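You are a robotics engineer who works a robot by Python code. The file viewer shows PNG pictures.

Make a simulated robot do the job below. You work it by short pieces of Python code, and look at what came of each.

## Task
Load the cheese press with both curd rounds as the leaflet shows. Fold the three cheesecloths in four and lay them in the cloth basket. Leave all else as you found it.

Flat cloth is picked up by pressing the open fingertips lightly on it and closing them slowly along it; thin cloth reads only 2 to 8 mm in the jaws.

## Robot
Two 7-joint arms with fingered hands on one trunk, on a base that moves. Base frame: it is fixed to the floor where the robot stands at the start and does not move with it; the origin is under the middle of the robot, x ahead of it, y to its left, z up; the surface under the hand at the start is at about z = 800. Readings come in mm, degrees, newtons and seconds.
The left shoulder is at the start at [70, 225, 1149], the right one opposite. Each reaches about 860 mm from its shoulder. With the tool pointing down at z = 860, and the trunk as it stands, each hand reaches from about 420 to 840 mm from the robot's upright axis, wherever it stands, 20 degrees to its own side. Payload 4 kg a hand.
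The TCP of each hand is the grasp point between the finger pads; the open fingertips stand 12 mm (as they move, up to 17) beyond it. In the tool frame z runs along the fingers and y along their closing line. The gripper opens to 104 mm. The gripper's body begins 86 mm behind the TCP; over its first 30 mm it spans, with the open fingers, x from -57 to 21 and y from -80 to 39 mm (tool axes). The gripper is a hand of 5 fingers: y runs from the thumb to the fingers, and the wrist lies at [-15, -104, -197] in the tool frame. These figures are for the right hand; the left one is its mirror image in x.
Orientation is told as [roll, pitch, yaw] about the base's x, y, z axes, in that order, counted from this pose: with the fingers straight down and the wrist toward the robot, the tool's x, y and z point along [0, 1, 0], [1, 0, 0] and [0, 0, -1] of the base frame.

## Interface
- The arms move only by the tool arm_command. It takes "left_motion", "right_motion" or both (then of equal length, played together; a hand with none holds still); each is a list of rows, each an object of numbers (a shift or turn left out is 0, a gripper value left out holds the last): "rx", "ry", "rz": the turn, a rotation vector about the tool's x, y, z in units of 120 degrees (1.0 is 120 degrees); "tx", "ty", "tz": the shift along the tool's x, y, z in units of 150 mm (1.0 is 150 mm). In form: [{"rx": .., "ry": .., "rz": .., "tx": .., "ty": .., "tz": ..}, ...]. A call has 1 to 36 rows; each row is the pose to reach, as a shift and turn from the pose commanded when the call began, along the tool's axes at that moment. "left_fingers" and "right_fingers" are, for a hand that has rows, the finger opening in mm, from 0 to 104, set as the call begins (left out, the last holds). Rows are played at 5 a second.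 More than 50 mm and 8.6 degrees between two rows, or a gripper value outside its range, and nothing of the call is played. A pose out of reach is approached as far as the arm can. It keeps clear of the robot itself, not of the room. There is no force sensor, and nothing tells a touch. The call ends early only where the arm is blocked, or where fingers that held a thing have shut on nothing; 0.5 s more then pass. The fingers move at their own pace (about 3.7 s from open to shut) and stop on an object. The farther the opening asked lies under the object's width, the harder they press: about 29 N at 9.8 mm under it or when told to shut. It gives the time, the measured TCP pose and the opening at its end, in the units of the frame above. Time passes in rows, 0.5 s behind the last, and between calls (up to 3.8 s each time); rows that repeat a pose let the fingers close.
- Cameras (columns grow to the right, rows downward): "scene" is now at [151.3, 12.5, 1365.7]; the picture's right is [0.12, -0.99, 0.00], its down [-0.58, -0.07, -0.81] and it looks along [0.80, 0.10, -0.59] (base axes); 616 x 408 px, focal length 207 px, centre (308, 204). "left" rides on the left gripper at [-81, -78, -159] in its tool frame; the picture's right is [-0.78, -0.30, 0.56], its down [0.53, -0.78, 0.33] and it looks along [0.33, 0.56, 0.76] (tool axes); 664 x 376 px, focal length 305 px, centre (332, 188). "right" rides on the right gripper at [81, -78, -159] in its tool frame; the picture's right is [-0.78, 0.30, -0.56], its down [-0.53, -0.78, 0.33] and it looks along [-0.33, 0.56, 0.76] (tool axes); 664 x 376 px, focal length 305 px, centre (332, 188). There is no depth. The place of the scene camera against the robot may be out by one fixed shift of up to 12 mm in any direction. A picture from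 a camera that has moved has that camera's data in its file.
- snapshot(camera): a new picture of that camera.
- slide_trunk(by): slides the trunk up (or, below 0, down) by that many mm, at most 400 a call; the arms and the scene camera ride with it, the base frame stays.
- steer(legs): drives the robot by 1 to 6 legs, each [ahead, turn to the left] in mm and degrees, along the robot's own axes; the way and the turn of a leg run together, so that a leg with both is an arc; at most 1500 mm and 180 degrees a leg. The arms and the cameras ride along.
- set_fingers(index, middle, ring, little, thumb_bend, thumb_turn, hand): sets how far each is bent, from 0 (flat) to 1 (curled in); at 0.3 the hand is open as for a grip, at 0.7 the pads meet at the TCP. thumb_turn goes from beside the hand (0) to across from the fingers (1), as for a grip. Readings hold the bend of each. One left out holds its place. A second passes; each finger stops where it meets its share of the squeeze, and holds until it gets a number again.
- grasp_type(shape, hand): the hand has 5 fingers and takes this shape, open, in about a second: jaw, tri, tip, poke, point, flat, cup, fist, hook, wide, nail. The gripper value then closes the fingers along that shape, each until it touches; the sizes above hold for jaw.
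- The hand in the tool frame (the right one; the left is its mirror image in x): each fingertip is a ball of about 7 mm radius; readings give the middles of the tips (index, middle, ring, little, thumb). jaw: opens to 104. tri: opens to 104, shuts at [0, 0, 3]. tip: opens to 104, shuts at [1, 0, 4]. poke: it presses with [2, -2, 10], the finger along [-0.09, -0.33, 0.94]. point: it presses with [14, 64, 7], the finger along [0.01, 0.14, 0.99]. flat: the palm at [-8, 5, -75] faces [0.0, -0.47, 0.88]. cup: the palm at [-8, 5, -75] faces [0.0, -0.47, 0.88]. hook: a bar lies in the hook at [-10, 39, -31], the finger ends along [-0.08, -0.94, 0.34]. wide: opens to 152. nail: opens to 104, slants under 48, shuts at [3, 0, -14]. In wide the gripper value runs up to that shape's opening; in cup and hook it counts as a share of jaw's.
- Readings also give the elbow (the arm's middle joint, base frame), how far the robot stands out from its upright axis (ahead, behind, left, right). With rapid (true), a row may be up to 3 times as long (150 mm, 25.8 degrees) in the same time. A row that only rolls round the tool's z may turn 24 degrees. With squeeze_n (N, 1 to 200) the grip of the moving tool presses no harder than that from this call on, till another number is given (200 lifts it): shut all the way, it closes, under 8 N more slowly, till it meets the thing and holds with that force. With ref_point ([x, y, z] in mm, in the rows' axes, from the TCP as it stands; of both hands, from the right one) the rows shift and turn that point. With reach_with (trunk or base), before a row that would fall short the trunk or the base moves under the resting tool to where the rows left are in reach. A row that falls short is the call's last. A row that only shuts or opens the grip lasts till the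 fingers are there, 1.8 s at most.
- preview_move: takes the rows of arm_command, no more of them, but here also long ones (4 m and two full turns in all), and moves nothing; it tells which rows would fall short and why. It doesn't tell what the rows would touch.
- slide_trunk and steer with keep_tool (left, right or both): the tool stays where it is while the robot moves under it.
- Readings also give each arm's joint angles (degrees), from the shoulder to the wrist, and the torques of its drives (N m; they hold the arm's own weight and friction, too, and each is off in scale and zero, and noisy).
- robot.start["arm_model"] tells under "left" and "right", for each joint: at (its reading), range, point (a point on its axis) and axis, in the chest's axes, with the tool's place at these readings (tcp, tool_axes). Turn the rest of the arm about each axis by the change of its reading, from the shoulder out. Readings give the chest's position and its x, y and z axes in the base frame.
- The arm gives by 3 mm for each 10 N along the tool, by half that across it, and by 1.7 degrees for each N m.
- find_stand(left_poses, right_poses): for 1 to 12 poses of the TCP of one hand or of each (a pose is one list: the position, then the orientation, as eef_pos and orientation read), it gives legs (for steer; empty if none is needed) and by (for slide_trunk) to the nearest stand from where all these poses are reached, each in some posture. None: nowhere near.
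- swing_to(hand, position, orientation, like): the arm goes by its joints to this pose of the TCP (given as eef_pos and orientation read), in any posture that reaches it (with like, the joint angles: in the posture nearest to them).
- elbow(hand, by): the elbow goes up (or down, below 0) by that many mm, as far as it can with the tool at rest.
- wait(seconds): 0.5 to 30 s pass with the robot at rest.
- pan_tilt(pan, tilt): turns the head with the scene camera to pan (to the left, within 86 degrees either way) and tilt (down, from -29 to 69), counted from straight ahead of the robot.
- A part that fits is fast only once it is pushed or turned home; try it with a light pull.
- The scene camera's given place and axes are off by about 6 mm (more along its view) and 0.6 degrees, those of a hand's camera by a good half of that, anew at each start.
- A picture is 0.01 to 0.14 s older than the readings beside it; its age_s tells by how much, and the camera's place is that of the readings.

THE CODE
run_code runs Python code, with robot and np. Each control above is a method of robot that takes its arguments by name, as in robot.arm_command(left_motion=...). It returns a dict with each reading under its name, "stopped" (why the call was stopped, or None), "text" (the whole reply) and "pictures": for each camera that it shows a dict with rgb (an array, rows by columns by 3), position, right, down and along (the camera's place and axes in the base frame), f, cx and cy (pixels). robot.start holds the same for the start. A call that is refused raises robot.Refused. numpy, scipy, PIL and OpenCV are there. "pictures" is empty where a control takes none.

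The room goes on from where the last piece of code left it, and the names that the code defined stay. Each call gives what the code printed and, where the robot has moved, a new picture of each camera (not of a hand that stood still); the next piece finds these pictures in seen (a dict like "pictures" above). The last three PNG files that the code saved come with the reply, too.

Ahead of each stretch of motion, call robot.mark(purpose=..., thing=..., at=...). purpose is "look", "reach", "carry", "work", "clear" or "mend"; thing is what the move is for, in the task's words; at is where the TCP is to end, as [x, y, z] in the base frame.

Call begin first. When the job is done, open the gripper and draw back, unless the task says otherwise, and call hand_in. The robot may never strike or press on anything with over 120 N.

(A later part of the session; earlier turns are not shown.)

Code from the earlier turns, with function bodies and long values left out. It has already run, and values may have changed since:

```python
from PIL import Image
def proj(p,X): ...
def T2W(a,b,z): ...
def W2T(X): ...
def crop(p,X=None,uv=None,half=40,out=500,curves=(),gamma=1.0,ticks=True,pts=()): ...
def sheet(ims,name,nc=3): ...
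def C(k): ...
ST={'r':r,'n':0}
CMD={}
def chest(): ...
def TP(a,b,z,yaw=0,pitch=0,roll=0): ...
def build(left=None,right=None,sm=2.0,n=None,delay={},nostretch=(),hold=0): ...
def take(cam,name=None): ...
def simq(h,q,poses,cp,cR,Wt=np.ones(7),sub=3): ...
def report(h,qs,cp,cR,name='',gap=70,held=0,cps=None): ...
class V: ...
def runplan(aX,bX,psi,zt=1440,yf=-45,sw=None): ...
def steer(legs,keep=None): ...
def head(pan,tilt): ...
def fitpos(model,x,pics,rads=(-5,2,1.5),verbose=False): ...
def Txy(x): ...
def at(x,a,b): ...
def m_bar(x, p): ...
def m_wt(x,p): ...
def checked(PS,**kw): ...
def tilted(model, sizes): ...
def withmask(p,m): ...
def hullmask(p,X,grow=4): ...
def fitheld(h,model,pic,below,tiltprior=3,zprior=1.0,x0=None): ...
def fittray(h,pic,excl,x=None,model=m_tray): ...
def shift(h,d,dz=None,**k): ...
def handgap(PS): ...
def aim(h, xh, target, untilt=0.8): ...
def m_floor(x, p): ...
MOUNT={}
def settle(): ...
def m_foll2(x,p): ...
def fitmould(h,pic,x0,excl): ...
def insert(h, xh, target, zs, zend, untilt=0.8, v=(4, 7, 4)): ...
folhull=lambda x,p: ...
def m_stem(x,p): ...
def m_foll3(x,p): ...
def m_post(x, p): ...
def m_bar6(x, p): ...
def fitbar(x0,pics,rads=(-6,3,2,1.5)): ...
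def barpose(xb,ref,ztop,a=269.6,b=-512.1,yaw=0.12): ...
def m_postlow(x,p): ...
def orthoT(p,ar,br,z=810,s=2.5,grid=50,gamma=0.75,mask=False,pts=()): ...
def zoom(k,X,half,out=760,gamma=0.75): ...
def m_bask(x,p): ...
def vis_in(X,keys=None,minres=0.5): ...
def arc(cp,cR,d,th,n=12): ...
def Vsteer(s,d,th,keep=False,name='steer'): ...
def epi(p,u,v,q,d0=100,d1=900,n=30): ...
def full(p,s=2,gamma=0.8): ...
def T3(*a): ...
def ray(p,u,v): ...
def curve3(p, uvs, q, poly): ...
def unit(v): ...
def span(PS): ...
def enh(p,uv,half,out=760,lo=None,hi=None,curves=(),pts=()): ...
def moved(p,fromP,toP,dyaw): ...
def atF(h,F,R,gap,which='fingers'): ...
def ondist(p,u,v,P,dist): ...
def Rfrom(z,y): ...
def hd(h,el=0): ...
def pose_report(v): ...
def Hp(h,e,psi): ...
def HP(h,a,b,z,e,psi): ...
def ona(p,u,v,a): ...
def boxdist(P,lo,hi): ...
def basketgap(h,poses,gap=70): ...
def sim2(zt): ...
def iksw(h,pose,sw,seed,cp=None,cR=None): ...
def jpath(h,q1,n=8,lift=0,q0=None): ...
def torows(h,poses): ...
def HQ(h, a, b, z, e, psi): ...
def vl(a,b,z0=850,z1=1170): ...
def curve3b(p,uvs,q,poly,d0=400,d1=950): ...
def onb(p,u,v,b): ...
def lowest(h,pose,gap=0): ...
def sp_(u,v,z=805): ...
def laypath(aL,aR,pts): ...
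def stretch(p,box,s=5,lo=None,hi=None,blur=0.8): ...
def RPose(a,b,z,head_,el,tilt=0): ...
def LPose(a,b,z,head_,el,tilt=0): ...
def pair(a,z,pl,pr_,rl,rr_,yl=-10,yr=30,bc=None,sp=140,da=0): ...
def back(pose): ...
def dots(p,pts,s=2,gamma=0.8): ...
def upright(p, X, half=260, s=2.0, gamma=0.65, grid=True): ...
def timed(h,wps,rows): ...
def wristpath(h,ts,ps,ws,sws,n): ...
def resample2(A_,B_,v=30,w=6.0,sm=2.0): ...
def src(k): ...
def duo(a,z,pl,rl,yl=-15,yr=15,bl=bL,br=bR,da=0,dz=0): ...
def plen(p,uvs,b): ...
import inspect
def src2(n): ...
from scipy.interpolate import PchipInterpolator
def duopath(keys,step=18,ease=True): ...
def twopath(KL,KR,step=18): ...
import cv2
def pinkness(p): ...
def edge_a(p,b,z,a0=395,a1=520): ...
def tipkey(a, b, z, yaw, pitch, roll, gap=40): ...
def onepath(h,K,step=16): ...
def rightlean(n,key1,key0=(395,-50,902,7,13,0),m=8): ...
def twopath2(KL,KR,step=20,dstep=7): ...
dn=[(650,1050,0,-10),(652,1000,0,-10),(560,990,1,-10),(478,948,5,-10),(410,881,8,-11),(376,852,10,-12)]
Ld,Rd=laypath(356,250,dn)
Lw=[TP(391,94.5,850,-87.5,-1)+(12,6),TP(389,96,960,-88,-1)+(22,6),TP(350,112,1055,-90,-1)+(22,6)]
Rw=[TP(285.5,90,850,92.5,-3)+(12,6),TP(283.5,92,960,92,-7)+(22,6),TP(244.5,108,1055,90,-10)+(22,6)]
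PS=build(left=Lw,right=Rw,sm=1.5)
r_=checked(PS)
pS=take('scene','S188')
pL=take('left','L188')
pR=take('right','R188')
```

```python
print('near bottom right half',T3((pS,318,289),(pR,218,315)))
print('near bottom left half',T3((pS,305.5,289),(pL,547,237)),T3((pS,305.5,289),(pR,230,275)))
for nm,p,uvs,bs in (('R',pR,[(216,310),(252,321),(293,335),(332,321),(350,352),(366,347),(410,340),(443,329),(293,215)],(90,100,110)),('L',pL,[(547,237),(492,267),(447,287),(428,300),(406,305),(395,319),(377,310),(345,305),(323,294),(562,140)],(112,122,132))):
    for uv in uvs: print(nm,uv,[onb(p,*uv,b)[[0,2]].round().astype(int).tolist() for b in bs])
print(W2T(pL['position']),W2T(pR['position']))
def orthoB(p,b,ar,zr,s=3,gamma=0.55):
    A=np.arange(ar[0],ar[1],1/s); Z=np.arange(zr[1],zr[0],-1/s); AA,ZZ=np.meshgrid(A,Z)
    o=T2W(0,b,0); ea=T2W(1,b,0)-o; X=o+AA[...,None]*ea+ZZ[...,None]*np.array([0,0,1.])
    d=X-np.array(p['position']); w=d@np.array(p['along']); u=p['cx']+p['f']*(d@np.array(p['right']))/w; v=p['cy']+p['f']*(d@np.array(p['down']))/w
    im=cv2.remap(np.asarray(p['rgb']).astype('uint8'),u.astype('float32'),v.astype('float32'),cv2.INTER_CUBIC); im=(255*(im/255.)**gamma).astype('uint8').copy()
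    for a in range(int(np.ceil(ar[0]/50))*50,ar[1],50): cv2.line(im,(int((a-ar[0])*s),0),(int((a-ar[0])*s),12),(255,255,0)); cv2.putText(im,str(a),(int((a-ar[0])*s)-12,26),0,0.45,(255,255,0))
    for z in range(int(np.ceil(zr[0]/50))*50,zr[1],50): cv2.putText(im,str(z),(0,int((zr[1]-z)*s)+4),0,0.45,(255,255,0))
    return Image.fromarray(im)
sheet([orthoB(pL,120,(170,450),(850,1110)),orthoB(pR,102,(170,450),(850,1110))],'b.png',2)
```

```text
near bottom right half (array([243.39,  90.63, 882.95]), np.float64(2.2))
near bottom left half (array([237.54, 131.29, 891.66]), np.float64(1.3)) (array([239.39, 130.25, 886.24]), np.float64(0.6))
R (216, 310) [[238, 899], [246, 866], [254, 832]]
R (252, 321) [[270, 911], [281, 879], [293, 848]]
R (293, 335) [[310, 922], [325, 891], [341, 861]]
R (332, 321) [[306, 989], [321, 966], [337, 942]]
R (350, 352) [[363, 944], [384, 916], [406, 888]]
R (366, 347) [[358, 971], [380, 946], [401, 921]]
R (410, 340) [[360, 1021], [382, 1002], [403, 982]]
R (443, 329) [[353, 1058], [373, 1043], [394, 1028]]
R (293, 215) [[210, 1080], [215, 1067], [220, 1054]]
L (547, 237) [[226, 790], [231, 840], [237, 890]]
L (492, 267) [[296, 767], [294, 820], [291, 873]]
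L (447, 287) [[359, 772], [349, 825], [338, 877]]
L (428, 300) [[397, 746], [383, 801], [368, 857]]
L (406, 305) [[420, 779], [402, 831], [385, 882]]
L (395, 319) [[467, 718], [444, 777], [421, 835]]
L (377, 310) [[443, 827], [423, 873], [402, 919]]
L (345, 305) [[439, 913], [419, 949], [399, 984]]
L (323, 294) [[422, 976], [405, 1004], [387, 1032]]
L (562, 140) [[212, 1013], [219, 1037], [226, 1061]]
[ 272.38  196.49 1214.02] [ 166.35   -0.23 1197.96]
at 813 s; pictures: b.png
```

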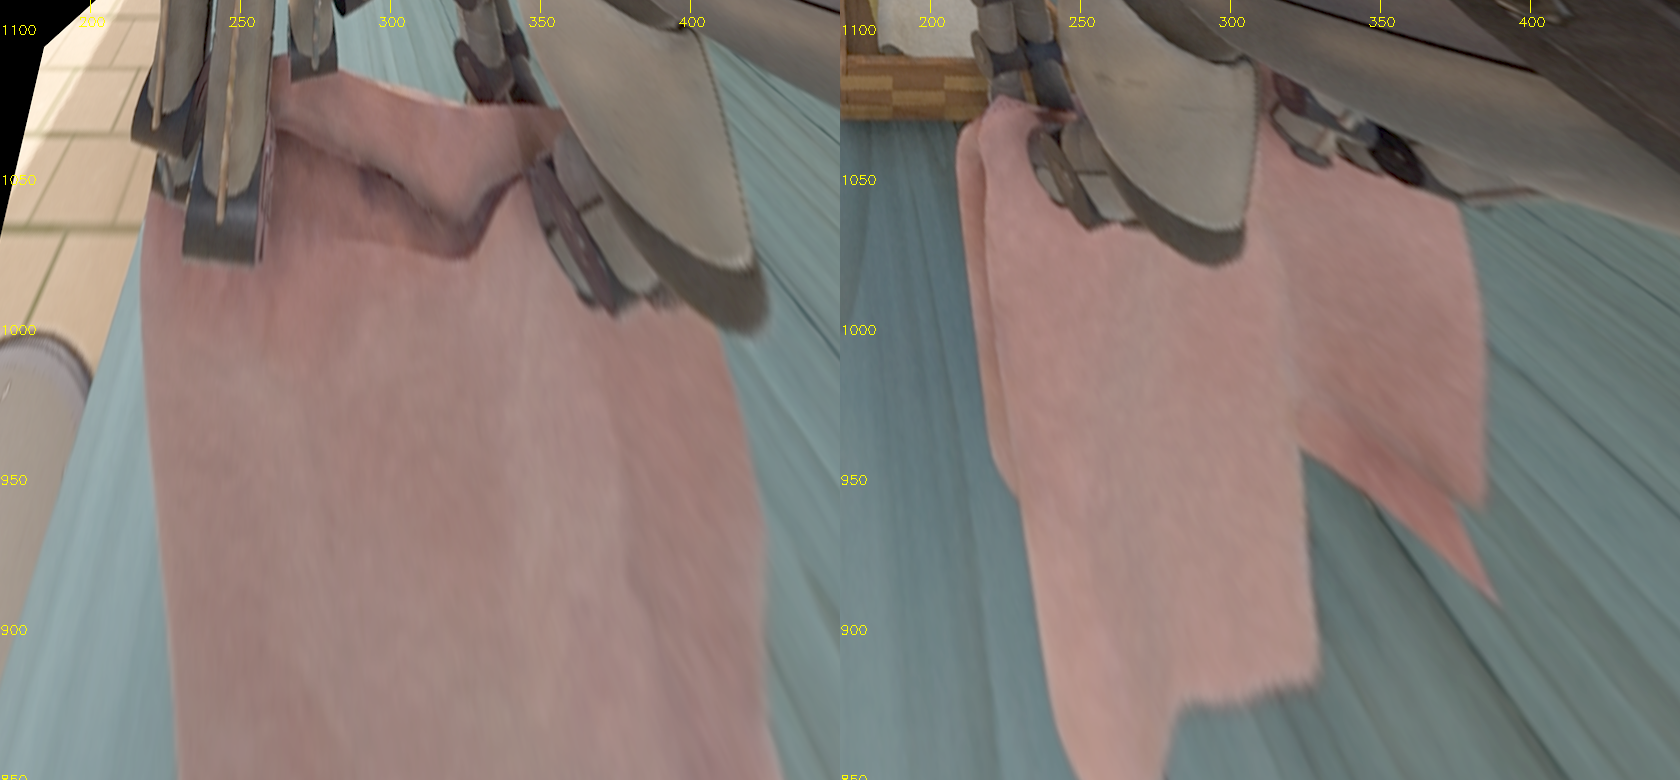

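```python
robot.mark(purpose='carry',thing='pink cheesecloth, folded in four: into the cloth basket',at=list(map(float,T2W(359,382,852))))
r_=steer([[130,32]])
settle()
dn=[(648,1052,0,-10),(650,1000,0,-10),(560,990,1,-10),(478,948,5,-11),(412,882,10,-13),(380,852,13,-15)]
Ld,Rd=laypath(359,251.5,dn)
for h,w in(('left',Ld),('right',Rd)):
    v=V(h); v.go([w[0]+(22,5)],h+' over'); v.go([x+(19,5) for x in w[1:]],h+' lay')
print(basketgap('left',Ld,0),basketgap('right',Rd,0),basketgap('left',Ld[-1:],36),basketgap('right',Rd[-1:],36),handgap({'left':Ld,'right':Rd}))
```

```text
t 815.1 chest [-49.2, 149.4, 1372.1] hd 45.03
left T [ 402.9  409.2 1053.8] oriT [  0.1  -1.  -58. ] err [0. 0. 0.] gap 0.0 q [ 61  27 -71  94  84 -62 -34] elbT [  77  639 1230]
right T [ 315.7  349.9 1055.1] oriT [  0.  -10.1 122.2] err [0. 0. 0.] gap 6.8 q [ 73  44 -98 118  88 -34 -24] elbT [ 481  -53 1298]
axis T [ -15.   156.6 1372.1] hdT 32.28 [-51.2, 148.7, 44.9]
left settled by [-0.4 -0.4  0.1]; right settled by [-0.3 -1.3  0.3]; 
left over (14) arm leaf 676 post 833 | hand leaf 533 post 727 wall 481 | marg 18 J6 | L 469-595 | sw 68..71 end 71 [  69   30  -67   51  104  -97 -103]
left lay (22) arm leaf 569 post 746 | hand leaf 473 post 664 wall 535 | marg 18 J6 | L 531-604 | sw 68..72 end 68 [ 50  13 -84  70  77 -65 -70]
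right over (16) arm leaf 210 post 407 | hand leaf 414 post 571 wall 511 | marg 14 J2 | L 366-535 | sw 71..90 end 71 [ 66  -8 -88  74  42 -47  35]
right lay (22) arm leaf 155 post 283 | hand leaf 393 post 523 wall 643 | marg 13 J2 | L 424-547 | sw 63..71 end 63 [ 31  31 -92 102  -8 -30  51]
38.6 37.4 25.1 22.2 22.511053871143567
at 815 s; pictures: scene, right, left
```

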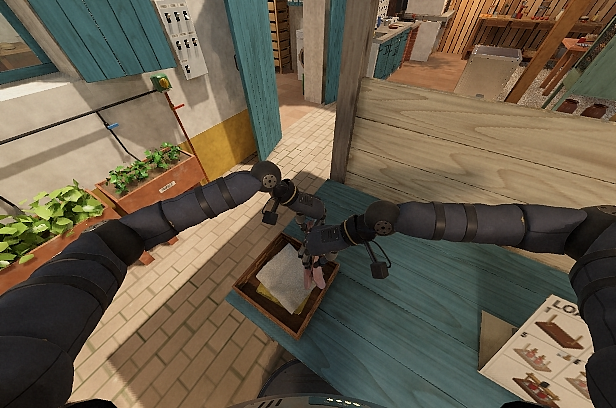

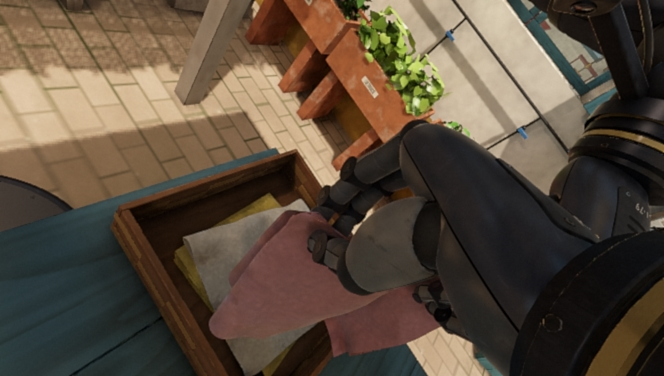

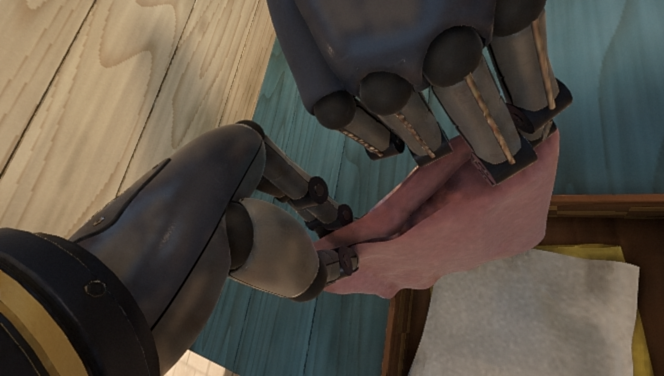

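```python
pS=take('scene','S189'); pL=take('left','L189'); pR=take('right','R189')
sheet([orthoT(pS,(150,480),(280,620),z=858,s=2.6,gamma=0.65),orthoT(pR,(150,480),(280,620),z=858,s=2.6,gamma=0.6)],'a.png',2)
XL,XR=W2T(CMD['left'][0]),W2T(CMD['right'][0]); c0=(XL+XR)/2; d0=XL-XR
print(XL.round(1),XR.round(1),c0.round(1),np.linalg.norm(d0).round(1),np.degrees(np.arctan2(d0[1],d0[0])).round(1))
def rigid(keys,step=20):
    K=np.array(keys,float)  # ca,cb,z,psi,span,pl,pr
    d=np.linalg.norm(np.diff(K[:,:3],axis=0),axis=1)+np.abs(np.diff(K[:,3]))*0.6
    s=np.r_[0,np.cumsum(d)]; f=PchipInterpolator(s,K,axis=0)
    n=int(np.ceil(s[-1]/step))+1; w=np.ones(n); w[0]=0.4; w[1]=0.8; w[-2]=0.8; w[-1]=0.4
    L_=[];R_=[]
    for ca,cb,z,psi,sp,pl,pr_ in f(np.cumsum(w)/w.sum()*s[-1]):
        u=np.array([np.cos(np.radians(psi+2.1)),np.sin(np.radians(psi+2.1))])*sp/2
        L_.append(TP(ca+u[0],cb+u[1],z,-90+psi,pl)); R_.append(TP(ca-u[0],cb-u[1],z,90+psi,pr_))
    return {'left':L_,'right':R_}
P1=rigid([(c0[0],c0[1],1054.5,32.1,105.8,-1,-10),(325,520,1054,14,106.5,0,-10),(306,625,1046,1,107.5,0,-10),(305,650,1020,0,107.5,0,-10),(305,648,1000,0,107.5,0,-10)],20)
print(len(P1['left']),span(P1),handgap(P1)); print([W2T(p).round().astype(int).tolist() for p,R in P1['right']])
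cp,cR=chest()
for h,v in P1.items():
    qs=simq(h,ST['r'][h+'_joint angles'],v,cp,cR,sub=2); report(h,qs,cp,cR,h)
```

```text
[ 402.6  408.7 1053.9] [ 315.4  348.5 1055.4] [ 359.   378.6 1054.7] 105.9 34.6
18 [106. 106. 106. 106. 106. 106. 106. 106. 107. 107. 107. 107. 107. 107.
 108. 108. 107. 107.] 20.747510993957448
[[313, 357, 1054], [308, 373, 1054], [302, 393, 1054], [297, 412, 1054], [291, 432, 1054], [286, 452, 1054], [281, 473, 1054], [277, 493, 1054], [272, 513, 1054], [267, 534, 1053], [263, 556, 1053], [258, 578, 1051], [255, 598, 1049], [253, 616, 1047], [252, 634, 1040], [251, 648, 1023], [251, 648, 1009], [251, 646, 1000]]
left         arm leaf 676 post 833 | hand leaf 532 post 726 wall 482 | marg 20 J6 | L 469-608 | sw 68..72 end 72 [  65   27  -68   44  103  -93 -109]
right        arm leaf 211 post 408 | hand leaf 416 post 572 wall 513 | marg 13 J2 | L 365-551 | sw 69..90 end 69 [ 61  -9 -90  69  38 -42  33]
at 820 s; pictures: a.png
```

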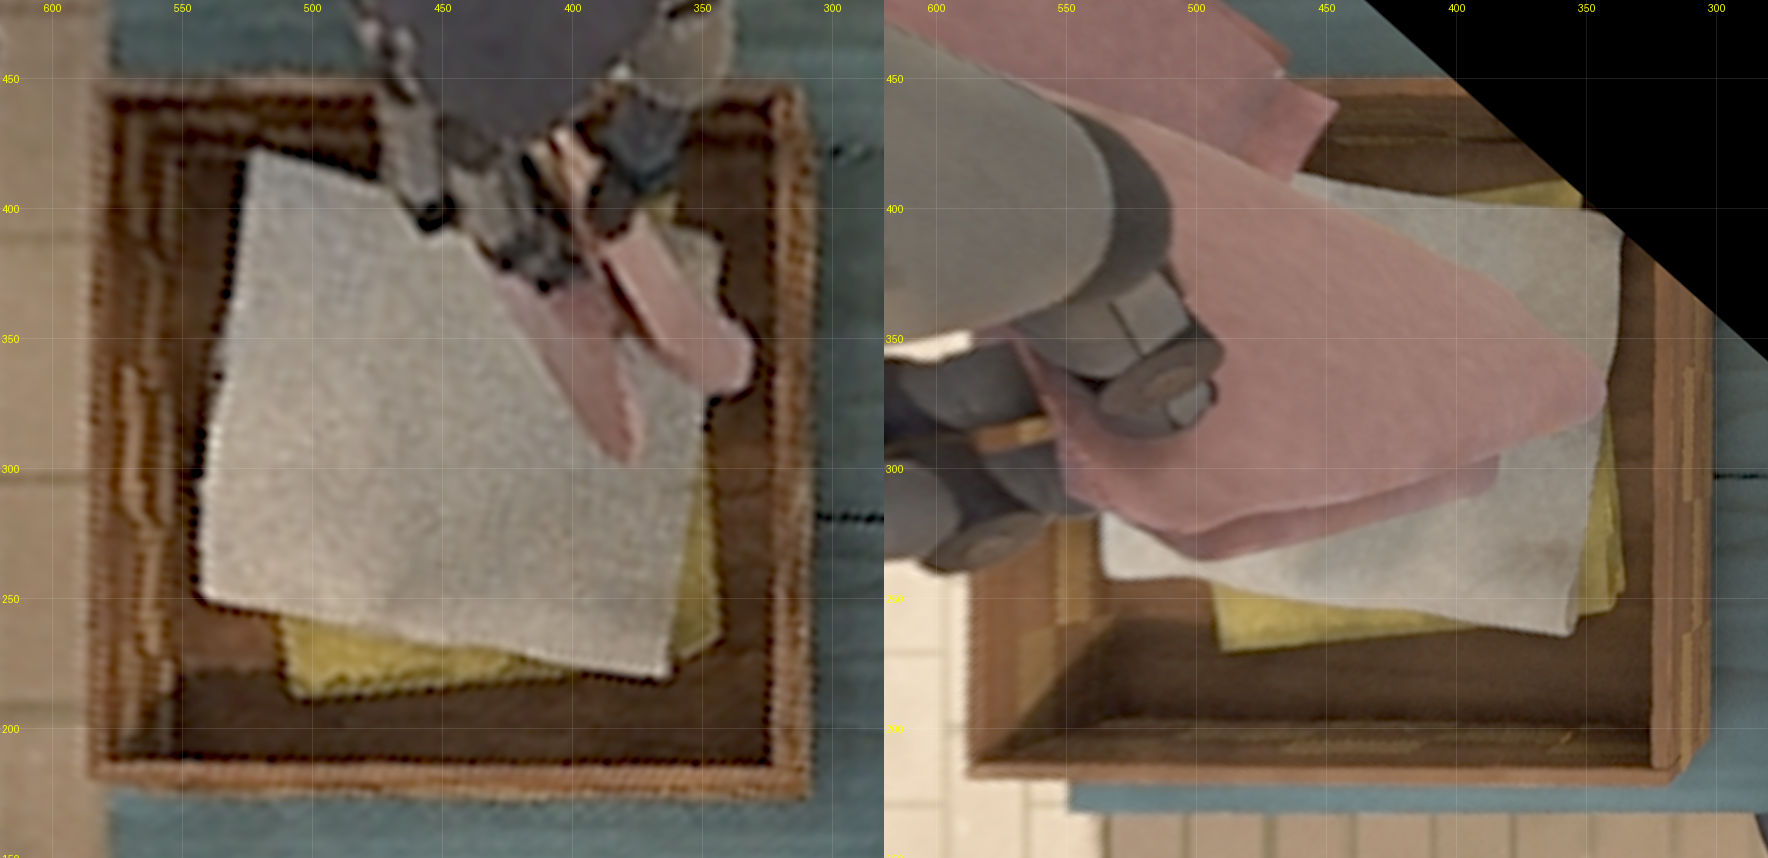

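```python
P1=rigid([(c0[0],c0[1],1054.5,32.1,105.8,-1,-10),(325,520,1054,14,106.5,0,-10),(306,625,1046,1,107.5,0,-10),(305,650,1018,0,107.5,0,-10),(305,648,994,0,107.5,0,-10)],20)
P2=rigid([(305,648,994,0,107.5,0,-10),(305,560,984,0,107.5,1,-10),(305,480,946,0,107.5,5,-11),(305,414,882,0,107.5,10,-13),(305,384,853,0,107.5,13,-15)],18)
print(len(P1['left']),len(P2['left']),handgap(P2),basketgap('left',P2['left'],0),basketgap('right',P2['right'],0))
r_=checked(P1)
r_=checked(P2); print(r_['left_fingertips'],r_['right_fingertips'])
```

```text
18 19 22.44021346094221 39.5 41.2
left(18)     arm leaf 676 post 833 | hand leaf 533 post 726 wall 482 | marg 20 J6 | L 469-609 | sw 68..72 end 72 [  65   26  -68   43  103  -93 -110]
right(18)    arm leaf 211 post 408 | hand leaf 416 post 573 wall 513 | marg 13 J2 | L 365-553 | sw 69..90 end 69 [ 61 -10 -90  68  37 -41  33]
t 824.8 chest [-49.1, 148.4, 1372.8] hd 45.05
left T [358.9 649.3 993.5] oriT [  0.   -0.1 -89.9] err [ 0.2 -0.7 -0.5] gap 0.0 q [  65   26  -67   43  102  -93 -110] elbT [  90  640 1249]
right T [251.2 646.6 993.6] oriT [ 0.1 -9.9 90.2] err [-0.1  0.6 -0.4] gap 6.8 q [ 60 -10 -90  67  38 -41  32] elbT [ 360  217 1214]
left(19)     arm leaf 573 post 750 | hand leaf 477 post 668 wall 536 | marg 22 J6 | L 532-606 | sw 67..71 end 67 [ 49  13 -82  70  76 -65 -71]
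right(19)    arm leaf 157 post 283 | hand leaf 397 post 527 wall 643 | marg 14 J2 | L 425-548 | sw 62..68 end 62 [ 31  30 -91 102  -7 -30  49]
t 829.3 chest [-49.2, 148.0, 1372.4] hd 45.05
left T [358.9 385.2 852.7] oriT [  0.1  12.9 -90. ] err [ 0.1 -0.8 -0.3] gap 0.0 q [ 50  13 -83  70  77 -65 -71] elbT [ 104  565 1163]
right T [251.6 382.9 853.1] oriT [ -0.1 -15.2  90.2] err [0.3 0.9 0.1] gap 6.8 q [ 31  30 -90 102  -7 -30  49] elbT [ 372  -43 1119]
[[-10.5, -1.7, 2.7], [6.8, 1.4, 4.7], [25.1, -4.0, -65.4], [37.4, -6.1, -69.6], [0.6, -16.1, 3.2]] [[8.0, 10.3, 4.3], [-8.5, 7.7, 2.4], [-24.8, -5.4, -64.2], [-37.6, -4.9, -71.2], [3.1, -4.8, 1.5]]
at 829 s; pictures: scene, right, left
```

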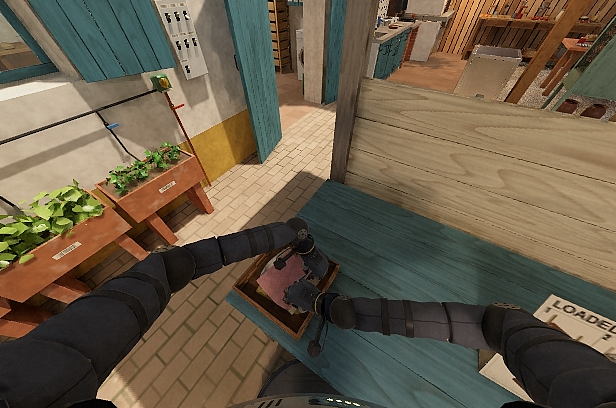

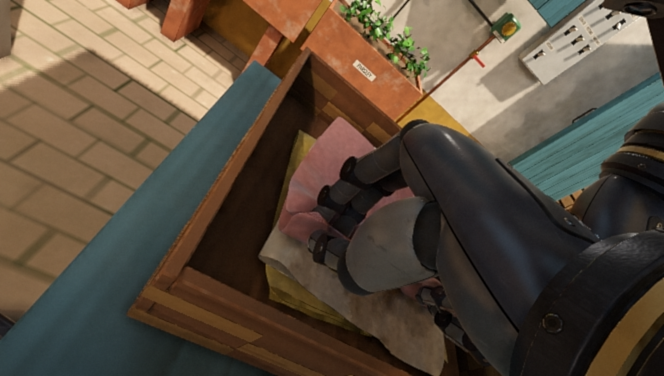

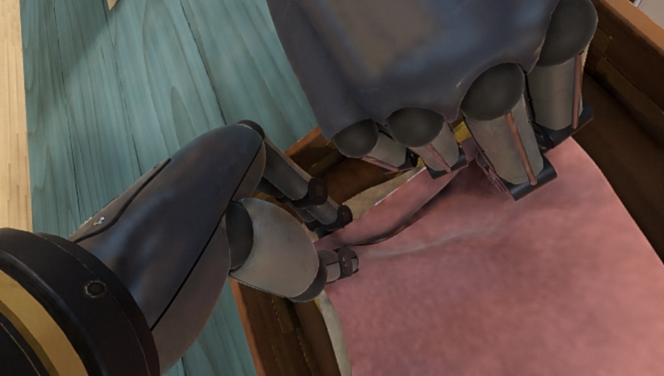

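```python
pS=take('scene','S190'); pL=take('left','L190'); pR=take('right','R190')
sheet([orthoT(p,(160,470),(290,600),z=838,s=2.9,gamma=0.6) for p in (pS,pL,pR)],'a.png',2)
crop(pR,uv=(345,205),half=105,out=1100,gamma=0.5).save('r.png')
crop(pS,uv=(285,278),half=42,out=1000,gamma=0.65).save('s.png')
```

```text
at 830 s; pictures: a.png, r.png, s.png
```

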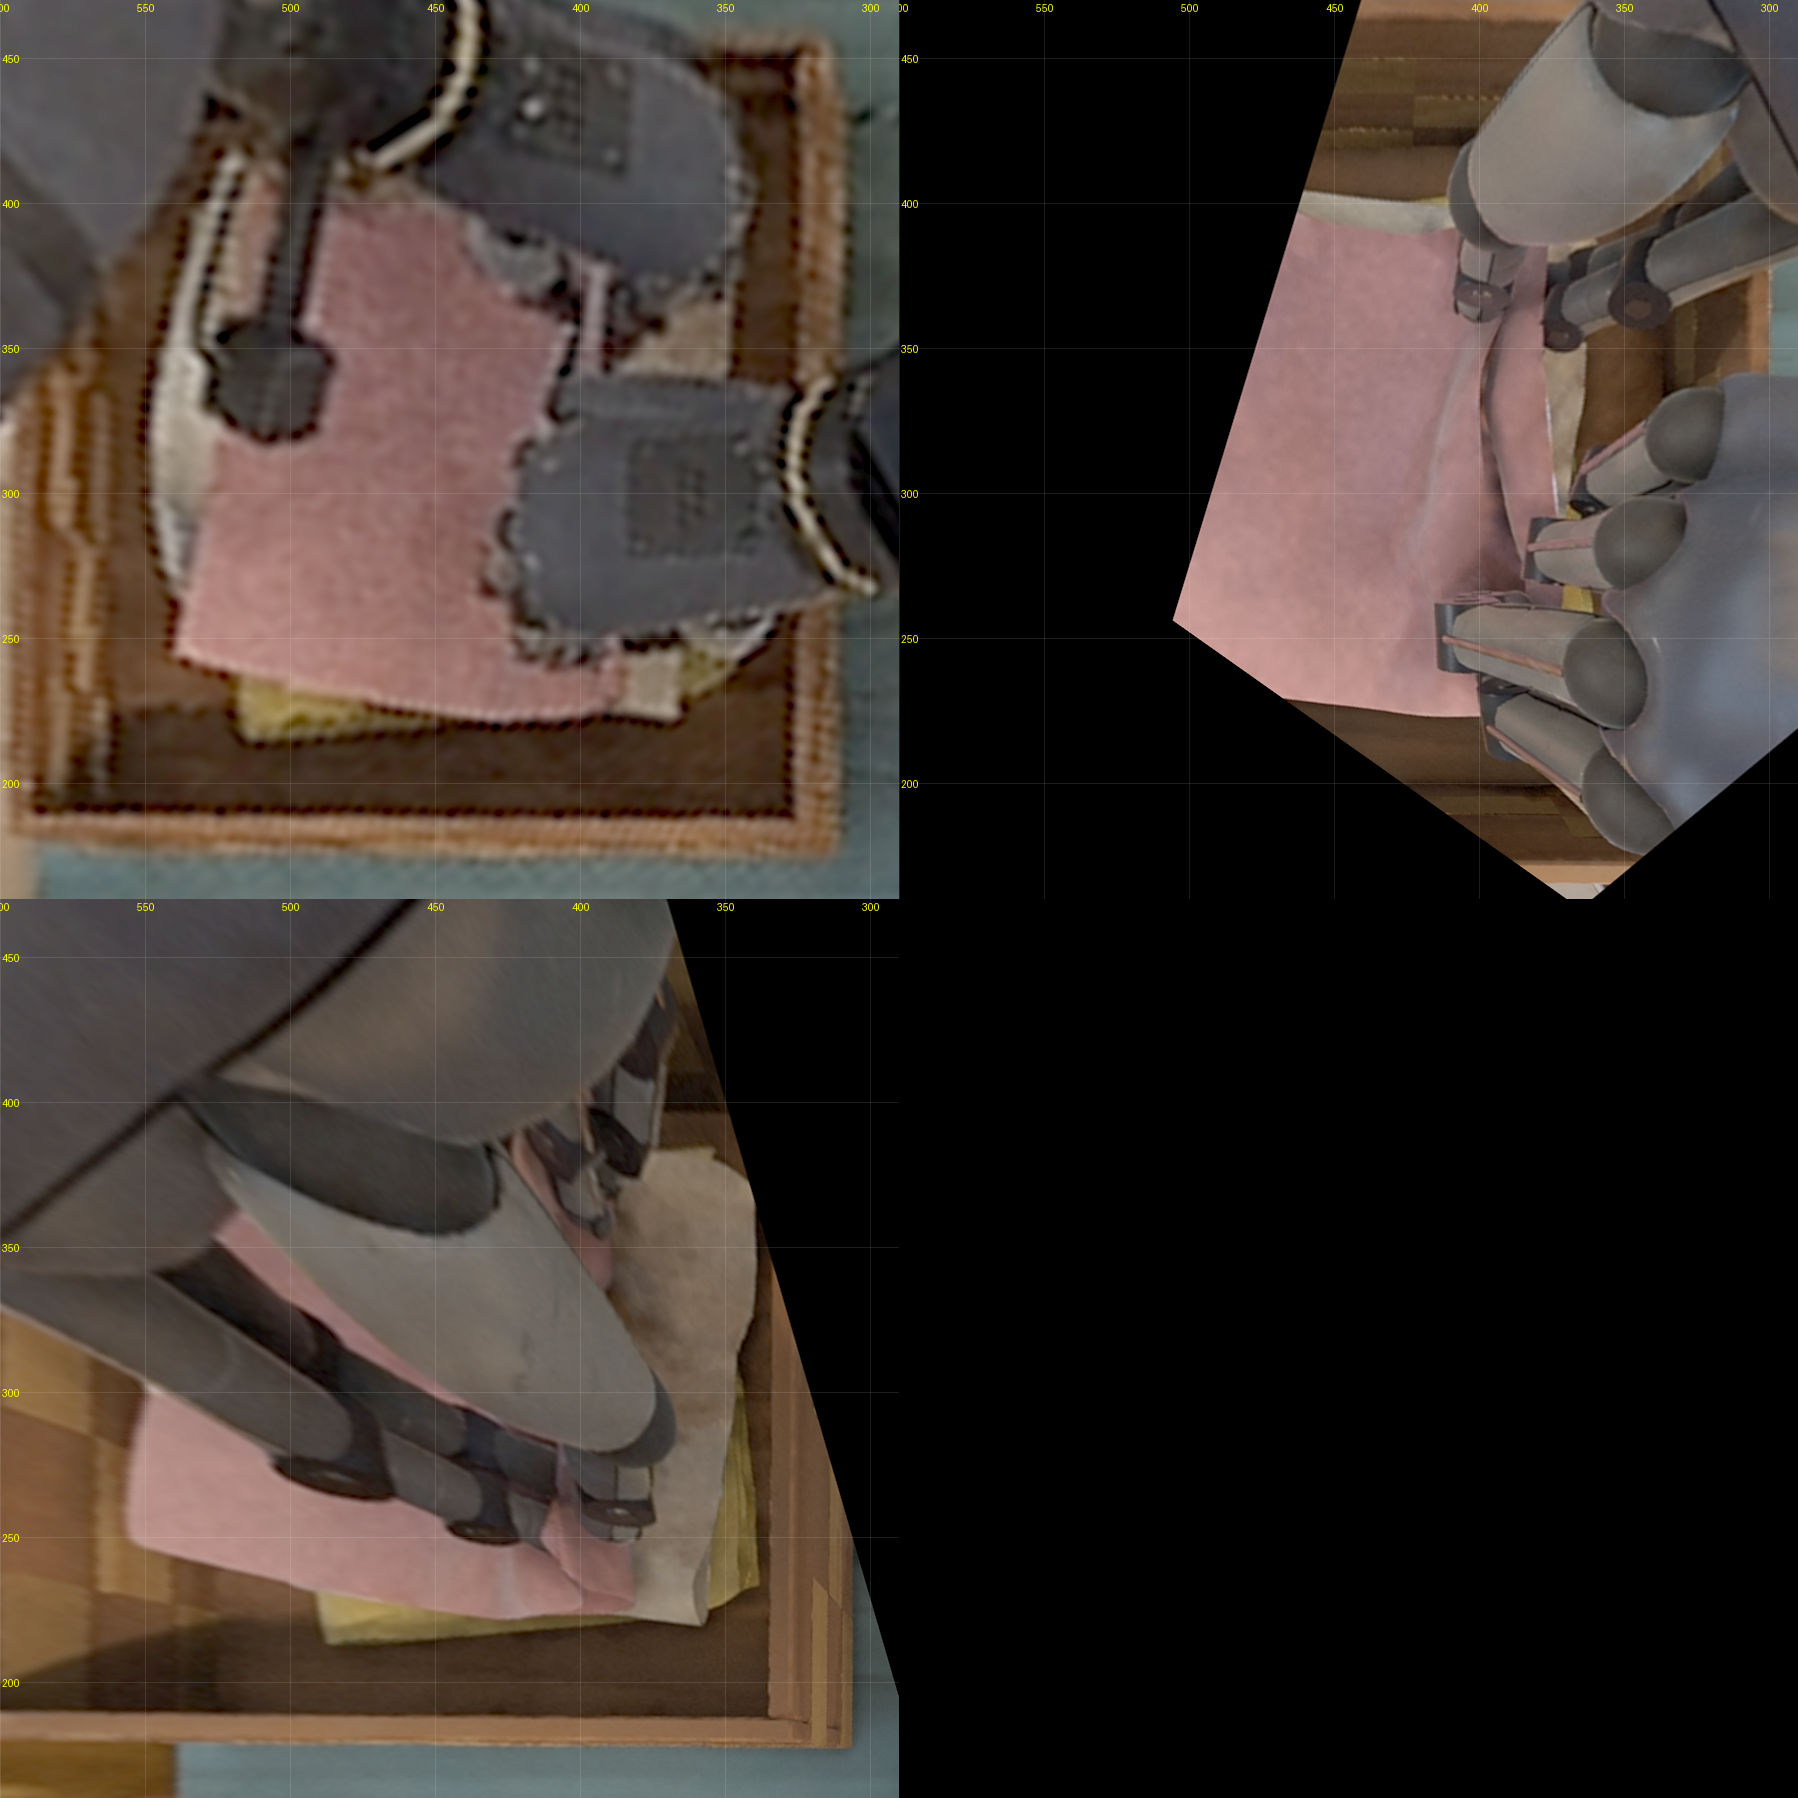

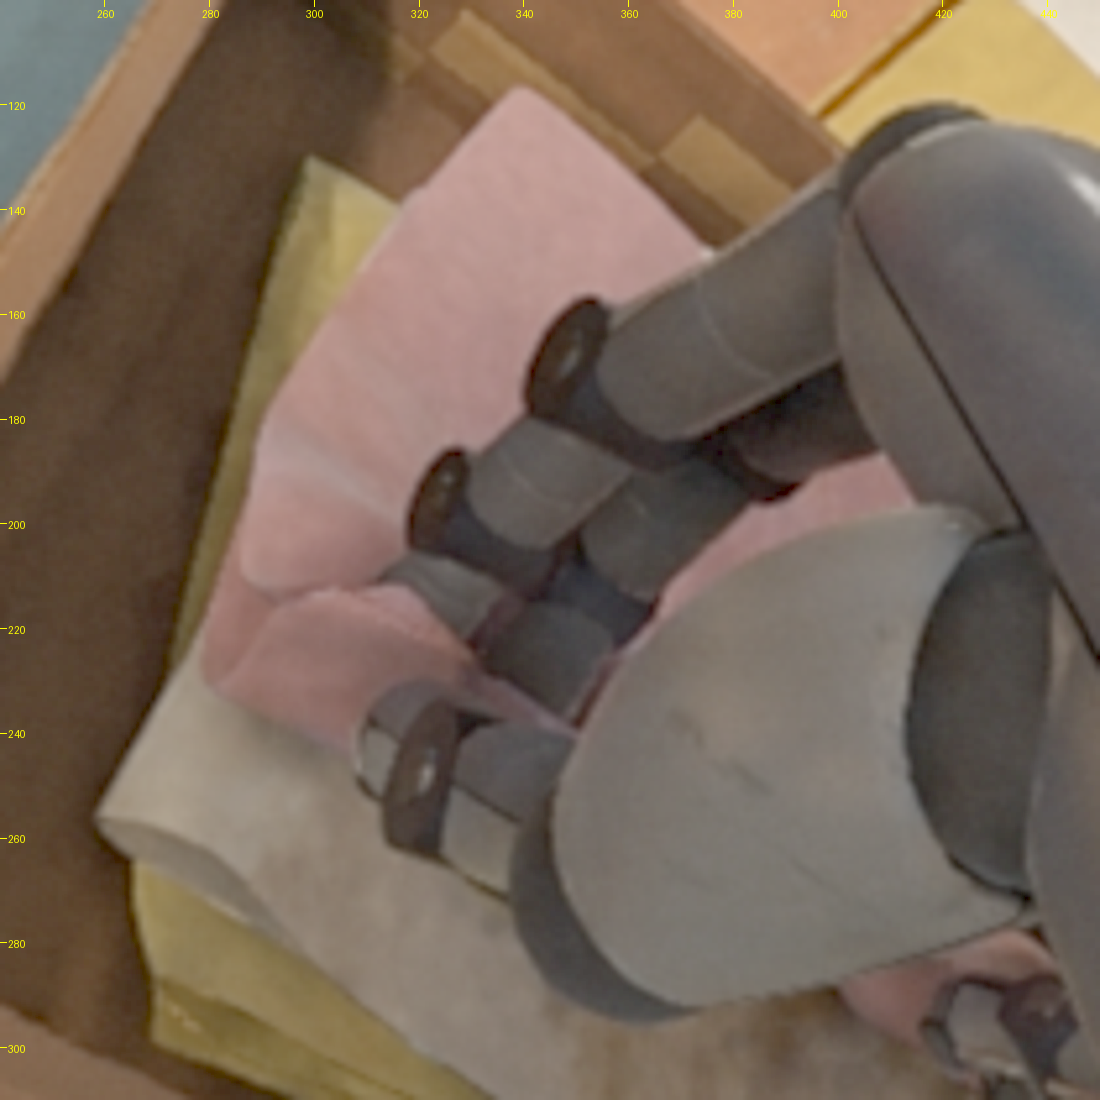

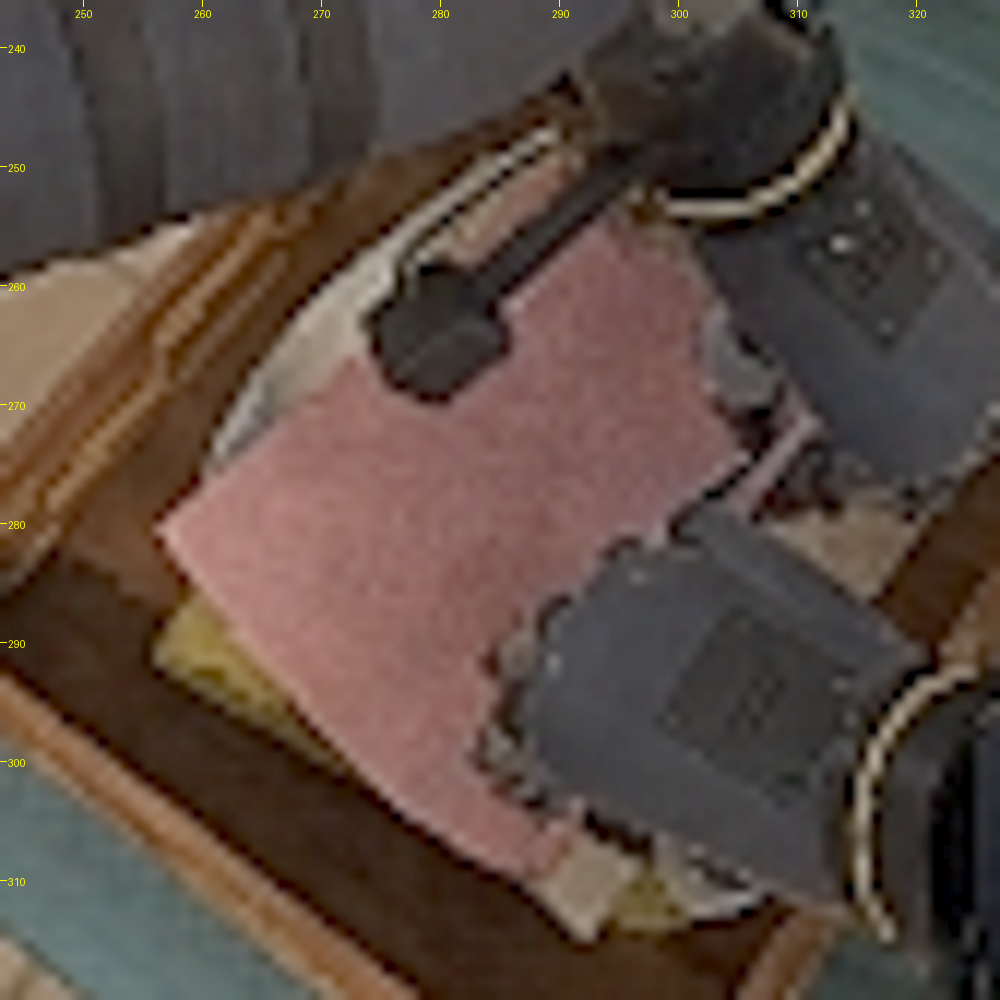

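```python
def LR(b,z,pl=13,pr_=-15): return TP(358.7,b+2,z,-90,pl),TP(251.3,b-2,z,90,pr_)
seq=[(383.5,853),(382.5,853),(381,853),(379,853.5),(376,855),(371,859),(365,866),(360,877),(358,892),(358,904),(358,908)]
PS={'left':[LR(*s_)[0] for s_ in seq],'right':[LR(*s_)[1] for s_ in seq]}
print(basketgap('left',PS['left'],36),basketgap('right',PS['right'],36),handgap(PS))
assert min(basketgap('left',PS['left'],36),basketgap('right',PS['right'],36))>8
robot.mark(purpose='clear',thing='pink cheesecloth: let go in the cloth basket',at=list(map(float,PS['left'][-1][0])))
r_=checked(PS,lf=36,rf=36); print(r_['left_fingertips'],r_['right_fingertips'])
```

```text
14.4 10.7 23.77765273682715
left(11)     arm leaf 553 post 729 | hand leaf 453 post 642 wall 536 | marg 35 J2 | L 515-546 | sw 67..68 end 67 [ 53  14 -83  80  76 -69 -61]
right(11)    arm leaf 140 post 269 | hand leaf 383 post 504 wall 643 | marg 28 J4 | L 376-434 | sw 62..65 end 65 [ 34  37 -91 115  -3 -36  48]
t 832.9 chest [-49.0, 148.0, 1371.6] hd 45.05
left T [359.2 359.7 908.8] oriT [  0.2  12.9 -90. ] err [ 0.5 -0.3  0.8] gap 37.0 q [ 53  14 -82  80  76 -70 -61] elbT [ 111  575 1178]
right T [251.5 356.9 908.2] oriT [ -0.1 -15.2  90.2] err [0.2 0.9 0.2] gap 35.4 q [ 35  37 -92 115  -3 -36  48] elbT [ 393  -70 1145]
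[[-8.2, 25.0, 3.8], [9.6, 24.9, 3.7], [24.8, -7.4, -56.1], [36.1, -7.2, -61.4], [0.1, -26.1, 2.9]] [[7.4, 24.4, 3.8], [-9.6, 25.3, 4.1], [-24.3, -6.8, -55.0], [-37.2, -7.9, -62.1], [0.8, -26.0, 3.6]]
at 833 s; pictures: scene, right, left
```

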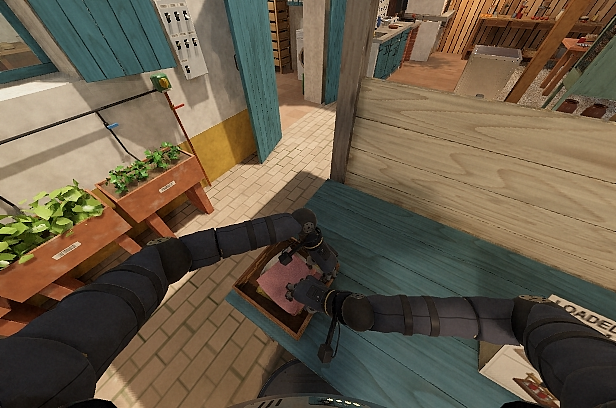

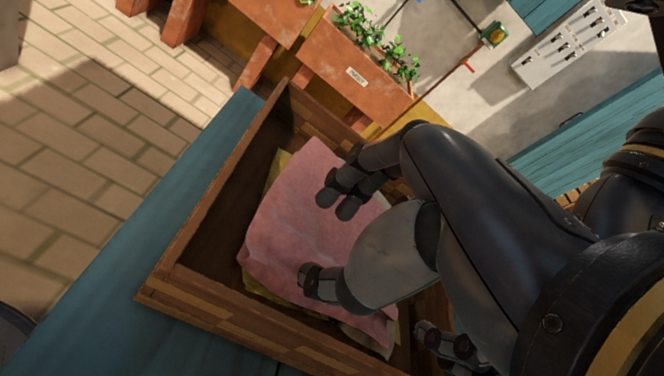

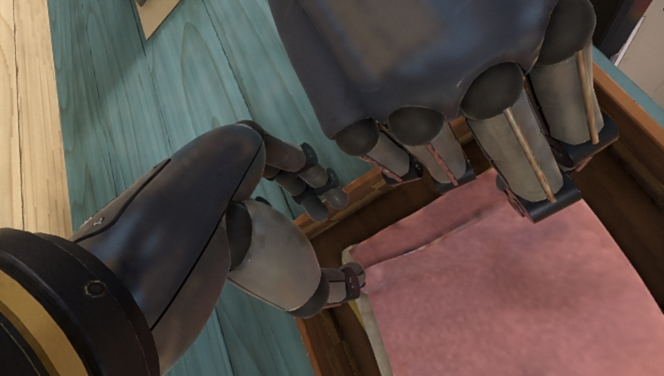

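```python
pS=take('scene','S191'); pL=take('left','L191'); pR=take('right','R191')
sheet([crop(pL,uv=(450,265),half=120,out=950,gamma=0.5),crop(pR,uv=(315,245),half=115,out=950,gamma=0.5)],'a.png',2)
KL=[(358.7,360,908,-90,13,0),(352,385,975,-86,8,0),(310,500,1040,-66,0,0),(255,600,1060,-45,-5,0)]
KR=[(251.3,356,908,90,-15,0),(246,335,972,88,-15,0),(235,250,1020,80,-14,0),(230,170,1040,70,-12,0)]
PS=twopath2(KL,KR,24,6.5); cp,cR=chest()
print(len(PS['left']),handgap(PS),basketgap('left',PS['left'],36),basketgap('right',PS['right'],36))
for h,v in PS.items():
    qs=simq(h,ST['r'][h+'_joint angles'],v,cp,cR,sub=2); report(h,qs,cp,cR,h); print(np.round(qs[::3]).astype(int).tolist())
print(MOUNT['left'][0])
for h in ('left','right'):
    p,R=PS[h][-1]; pc=C('L191' if h=='left' else 'R191'); p0,R0=CMD[h]
    q=dict(pc); D=R@R0.T
    q['position']=p+D@(np.array(pc['position'])-p0)
    for k in ('right','down','along'): q[k]=D@np.array(pc[k])
    print(h,W2T(q['position']).round(),[np.round(proj(q,T2W(a,b,835))[:2]).astype(int).tolist() for a,b in [(225,355),(395,345),(420,520),(245,540)]])
```

```text
15 23.445749205812724 49.4 45.6
left         arm leaf 563 post 740 | hand leaf 458 post 645 wall 537 | marg 38 J2 | L 423-508 | sw 67..80 end 80 [ 45  64 -56 105 103 -58 -52]
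[[53, 15, -81, 82, 77, -70, -61], [56, 23, -76, 91, 84, -73, -58], [55, 34, -69, 97, 89, -72, -55], [53, 47, -63, 101, 95, -68, -53], [48, 59, -58, 104, 100, -62, -52]]
right        arm leaf 131 post 220 | hand leaf 373 post 392 wall 645 | marg -13 J4 | L 165-363 | sw 66..81 end 81 [ 17  69 -93 157 -29 -61  65]
[[35, 38, -92, 118, -2, -39, 48], [37, 43, -91, 131, 0, -48, 49], [34, 49, -90, 141, -4, -54, 52], [28, 57, -90, 149, -12, -58, 56], [21, 65, -91, 155, -22, -61, 61]]
[ -81.2   -78.32 -159.35]
left [ 132.  613. 1214.] [[530, 112], [411, 108], [361, 203], [471, 246]]
right [ 118.   91. 1179.] [[221, 170], [322, 205], [324, 134], [243, 89]]
at 833 s; pictures: a.png
```

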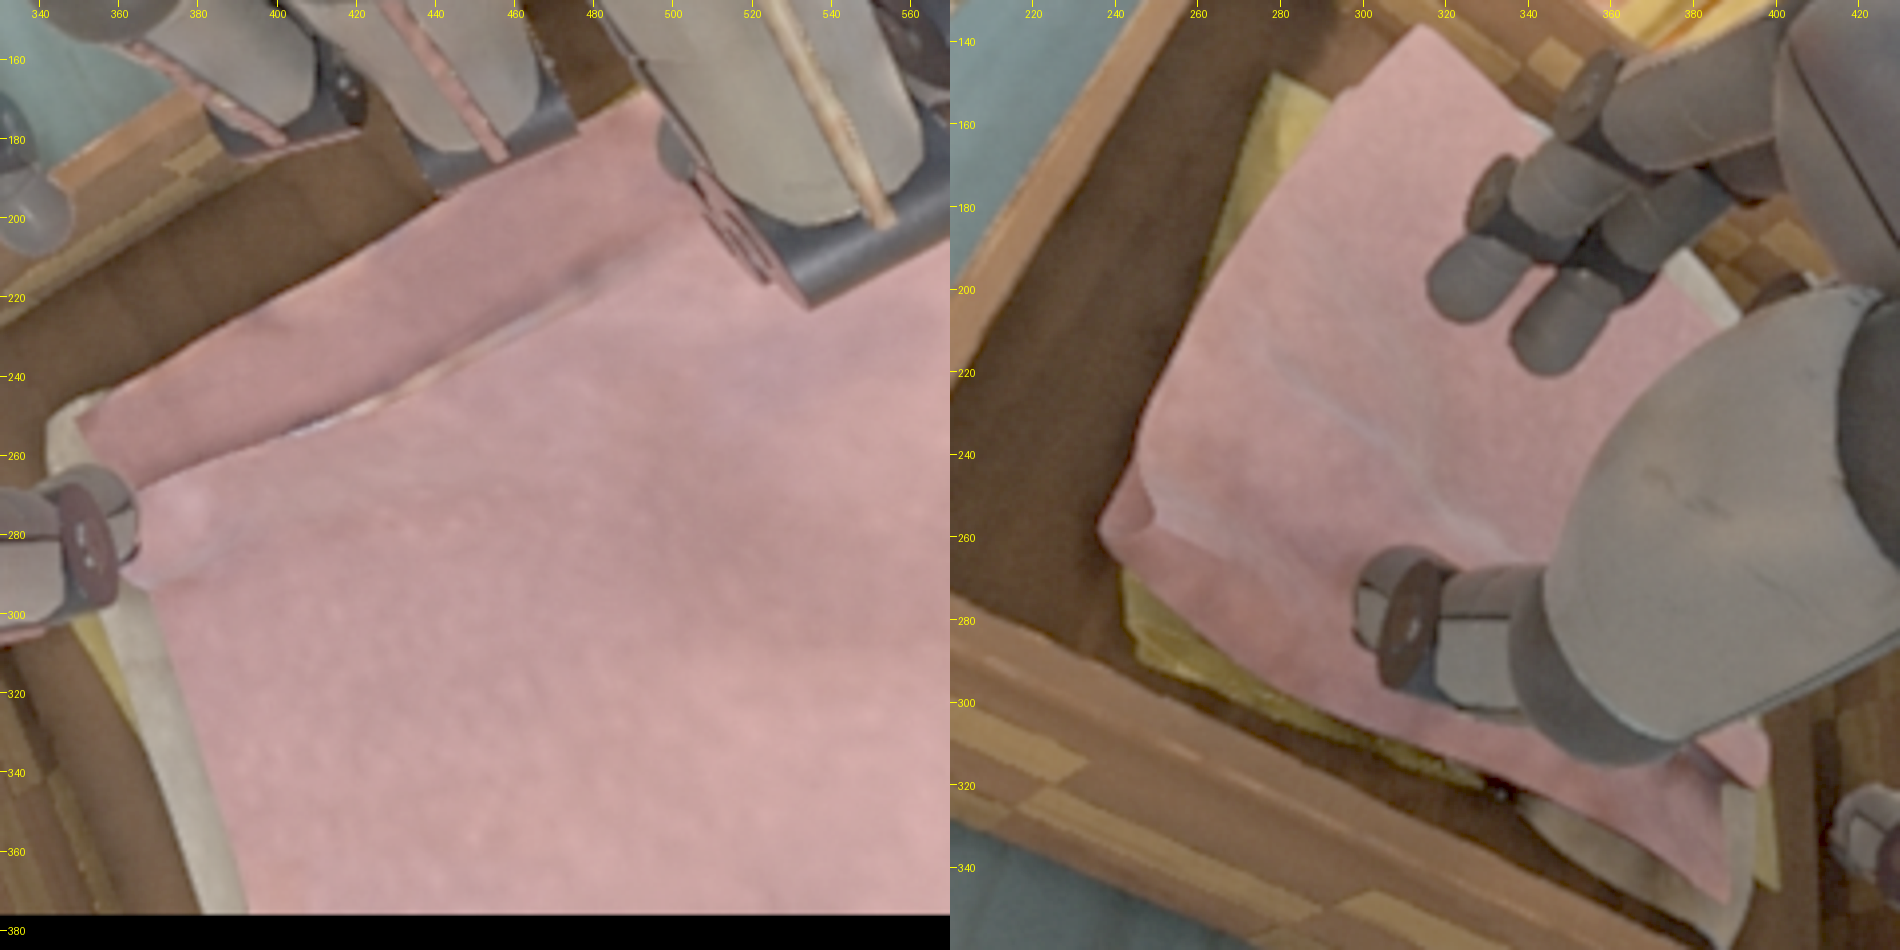

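```python
def view(h,pose):
    p,R=pose; pc=C('L191' if h=='left' else 'R191'); p0,R0=CMD[h]
    q=dict(pc); D=R@R0.T
    q['position']=p+D@(np.array(pc['position'])-p0)
    for k in ('right','down','along'): q[k]=D@np.array(pc[k])
    return W2T(q['position']).round(),[np.round(proj(q,T2W(a,b,835))[:2]).astype(int).tolist() for a,b in [(225,355),(395,345),(420,520),(245,540)]]
KL=[(358.7,360,908,-90,13,0),(352,390,975,-86,8,0),(320,520,1025,-68,0,0),(280,630,1030,-48,-8,0)]
for e in [(400,250,1000,85,-12,0),(430,260,1000,80,-10,0),(420,220,990,90,-15,0)]:
    KR=[(251.3,356,908,90,-15,0),(262,345,955,90,-15,0),((262+e[0])/2,(345+e[1])/2-10,990,(90+e[3])/2,-13,0),e]
    PS=twopath2(KL,KR,24,6.5)
    print(e,len(PS['left']),handgap(PS),basketgap('right',PS['right'],36),view('right',PS['right'][-1]))
    for h,v in PS.items():
        qs=simq(h,ST['r'][h+'_joint angles'],v,cp,cR,sub=2); report(h,qs,cp,cR,h)
print(view('left',PS['left'][-1]))
```

```text
(400, 250, 1000, 85, -12, 0) 15 2.497214096481848 42.7 (array([ 313.,  145., 1139.]), [[94, 139], [248, 222], [294, 139], [192, 64]])
left         arm leaf 564 post 740 | hand leaf 459 post 646 wall 537 | marg 38 J2 | L 465-508 | sw 67..78 end 78 [ 45  58 -55  90 108 -62 -66]
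right        arm leaf 132 post 280 | hand leaf 272 post 453 wall 497 | marg 14 J4 | L 308-367 | sw 66..98 end 98 [ 59  66 -98 126  30 -23  34]
(430, 260, 1000, 80, -10, 0) 15 -0.6873179387946848 42.7 (array([ 335.,  168., 1143.]), [[32, 131], [217, 212], [267, 120], [147, 40]])
left         arm leaf 564 post 740 | hand leaf 459 post 646 wall 537 | marg 38 J2 | L 465-508 | sw 67..78 end 78 [ 45  58 -55  90 108 -62 -66]
right        arm leaf 132 post 280 | hand leaf 280 post 471 wall 465 | marg 15 J4 | L 314-367 | sw 66..96 end 96 [ 61  64 -96 122  33 -27  36]
(420, 220, 990, 90, -15, 0) 15 3.101162297377808 42.8 (array([ 342.,  101., 1123.]), [[109, 110], [247, 201], [297, 135], [205, 59]])
left         arm leaf 564 post 740 | hand leaf 459 post 646 wall 537 | marg 38 J2 | L 465-508 | sw 67..78 end 78 [ 45  58 -55  90 108 -62 -66]
right        arm leaf 132 post 280 | hand leaf 221 post 423 wall 475 | marg 14 J4 | L 309-368 | sw 66..111 end 111 [  74   70 -117  120   40   -6   21]
(array([ 153.,  655., 1178.]), [[551, 83], [421, 94], [371, 191], [498, 225]])
at 833 s; pictures: none, as the robot has not moved
```

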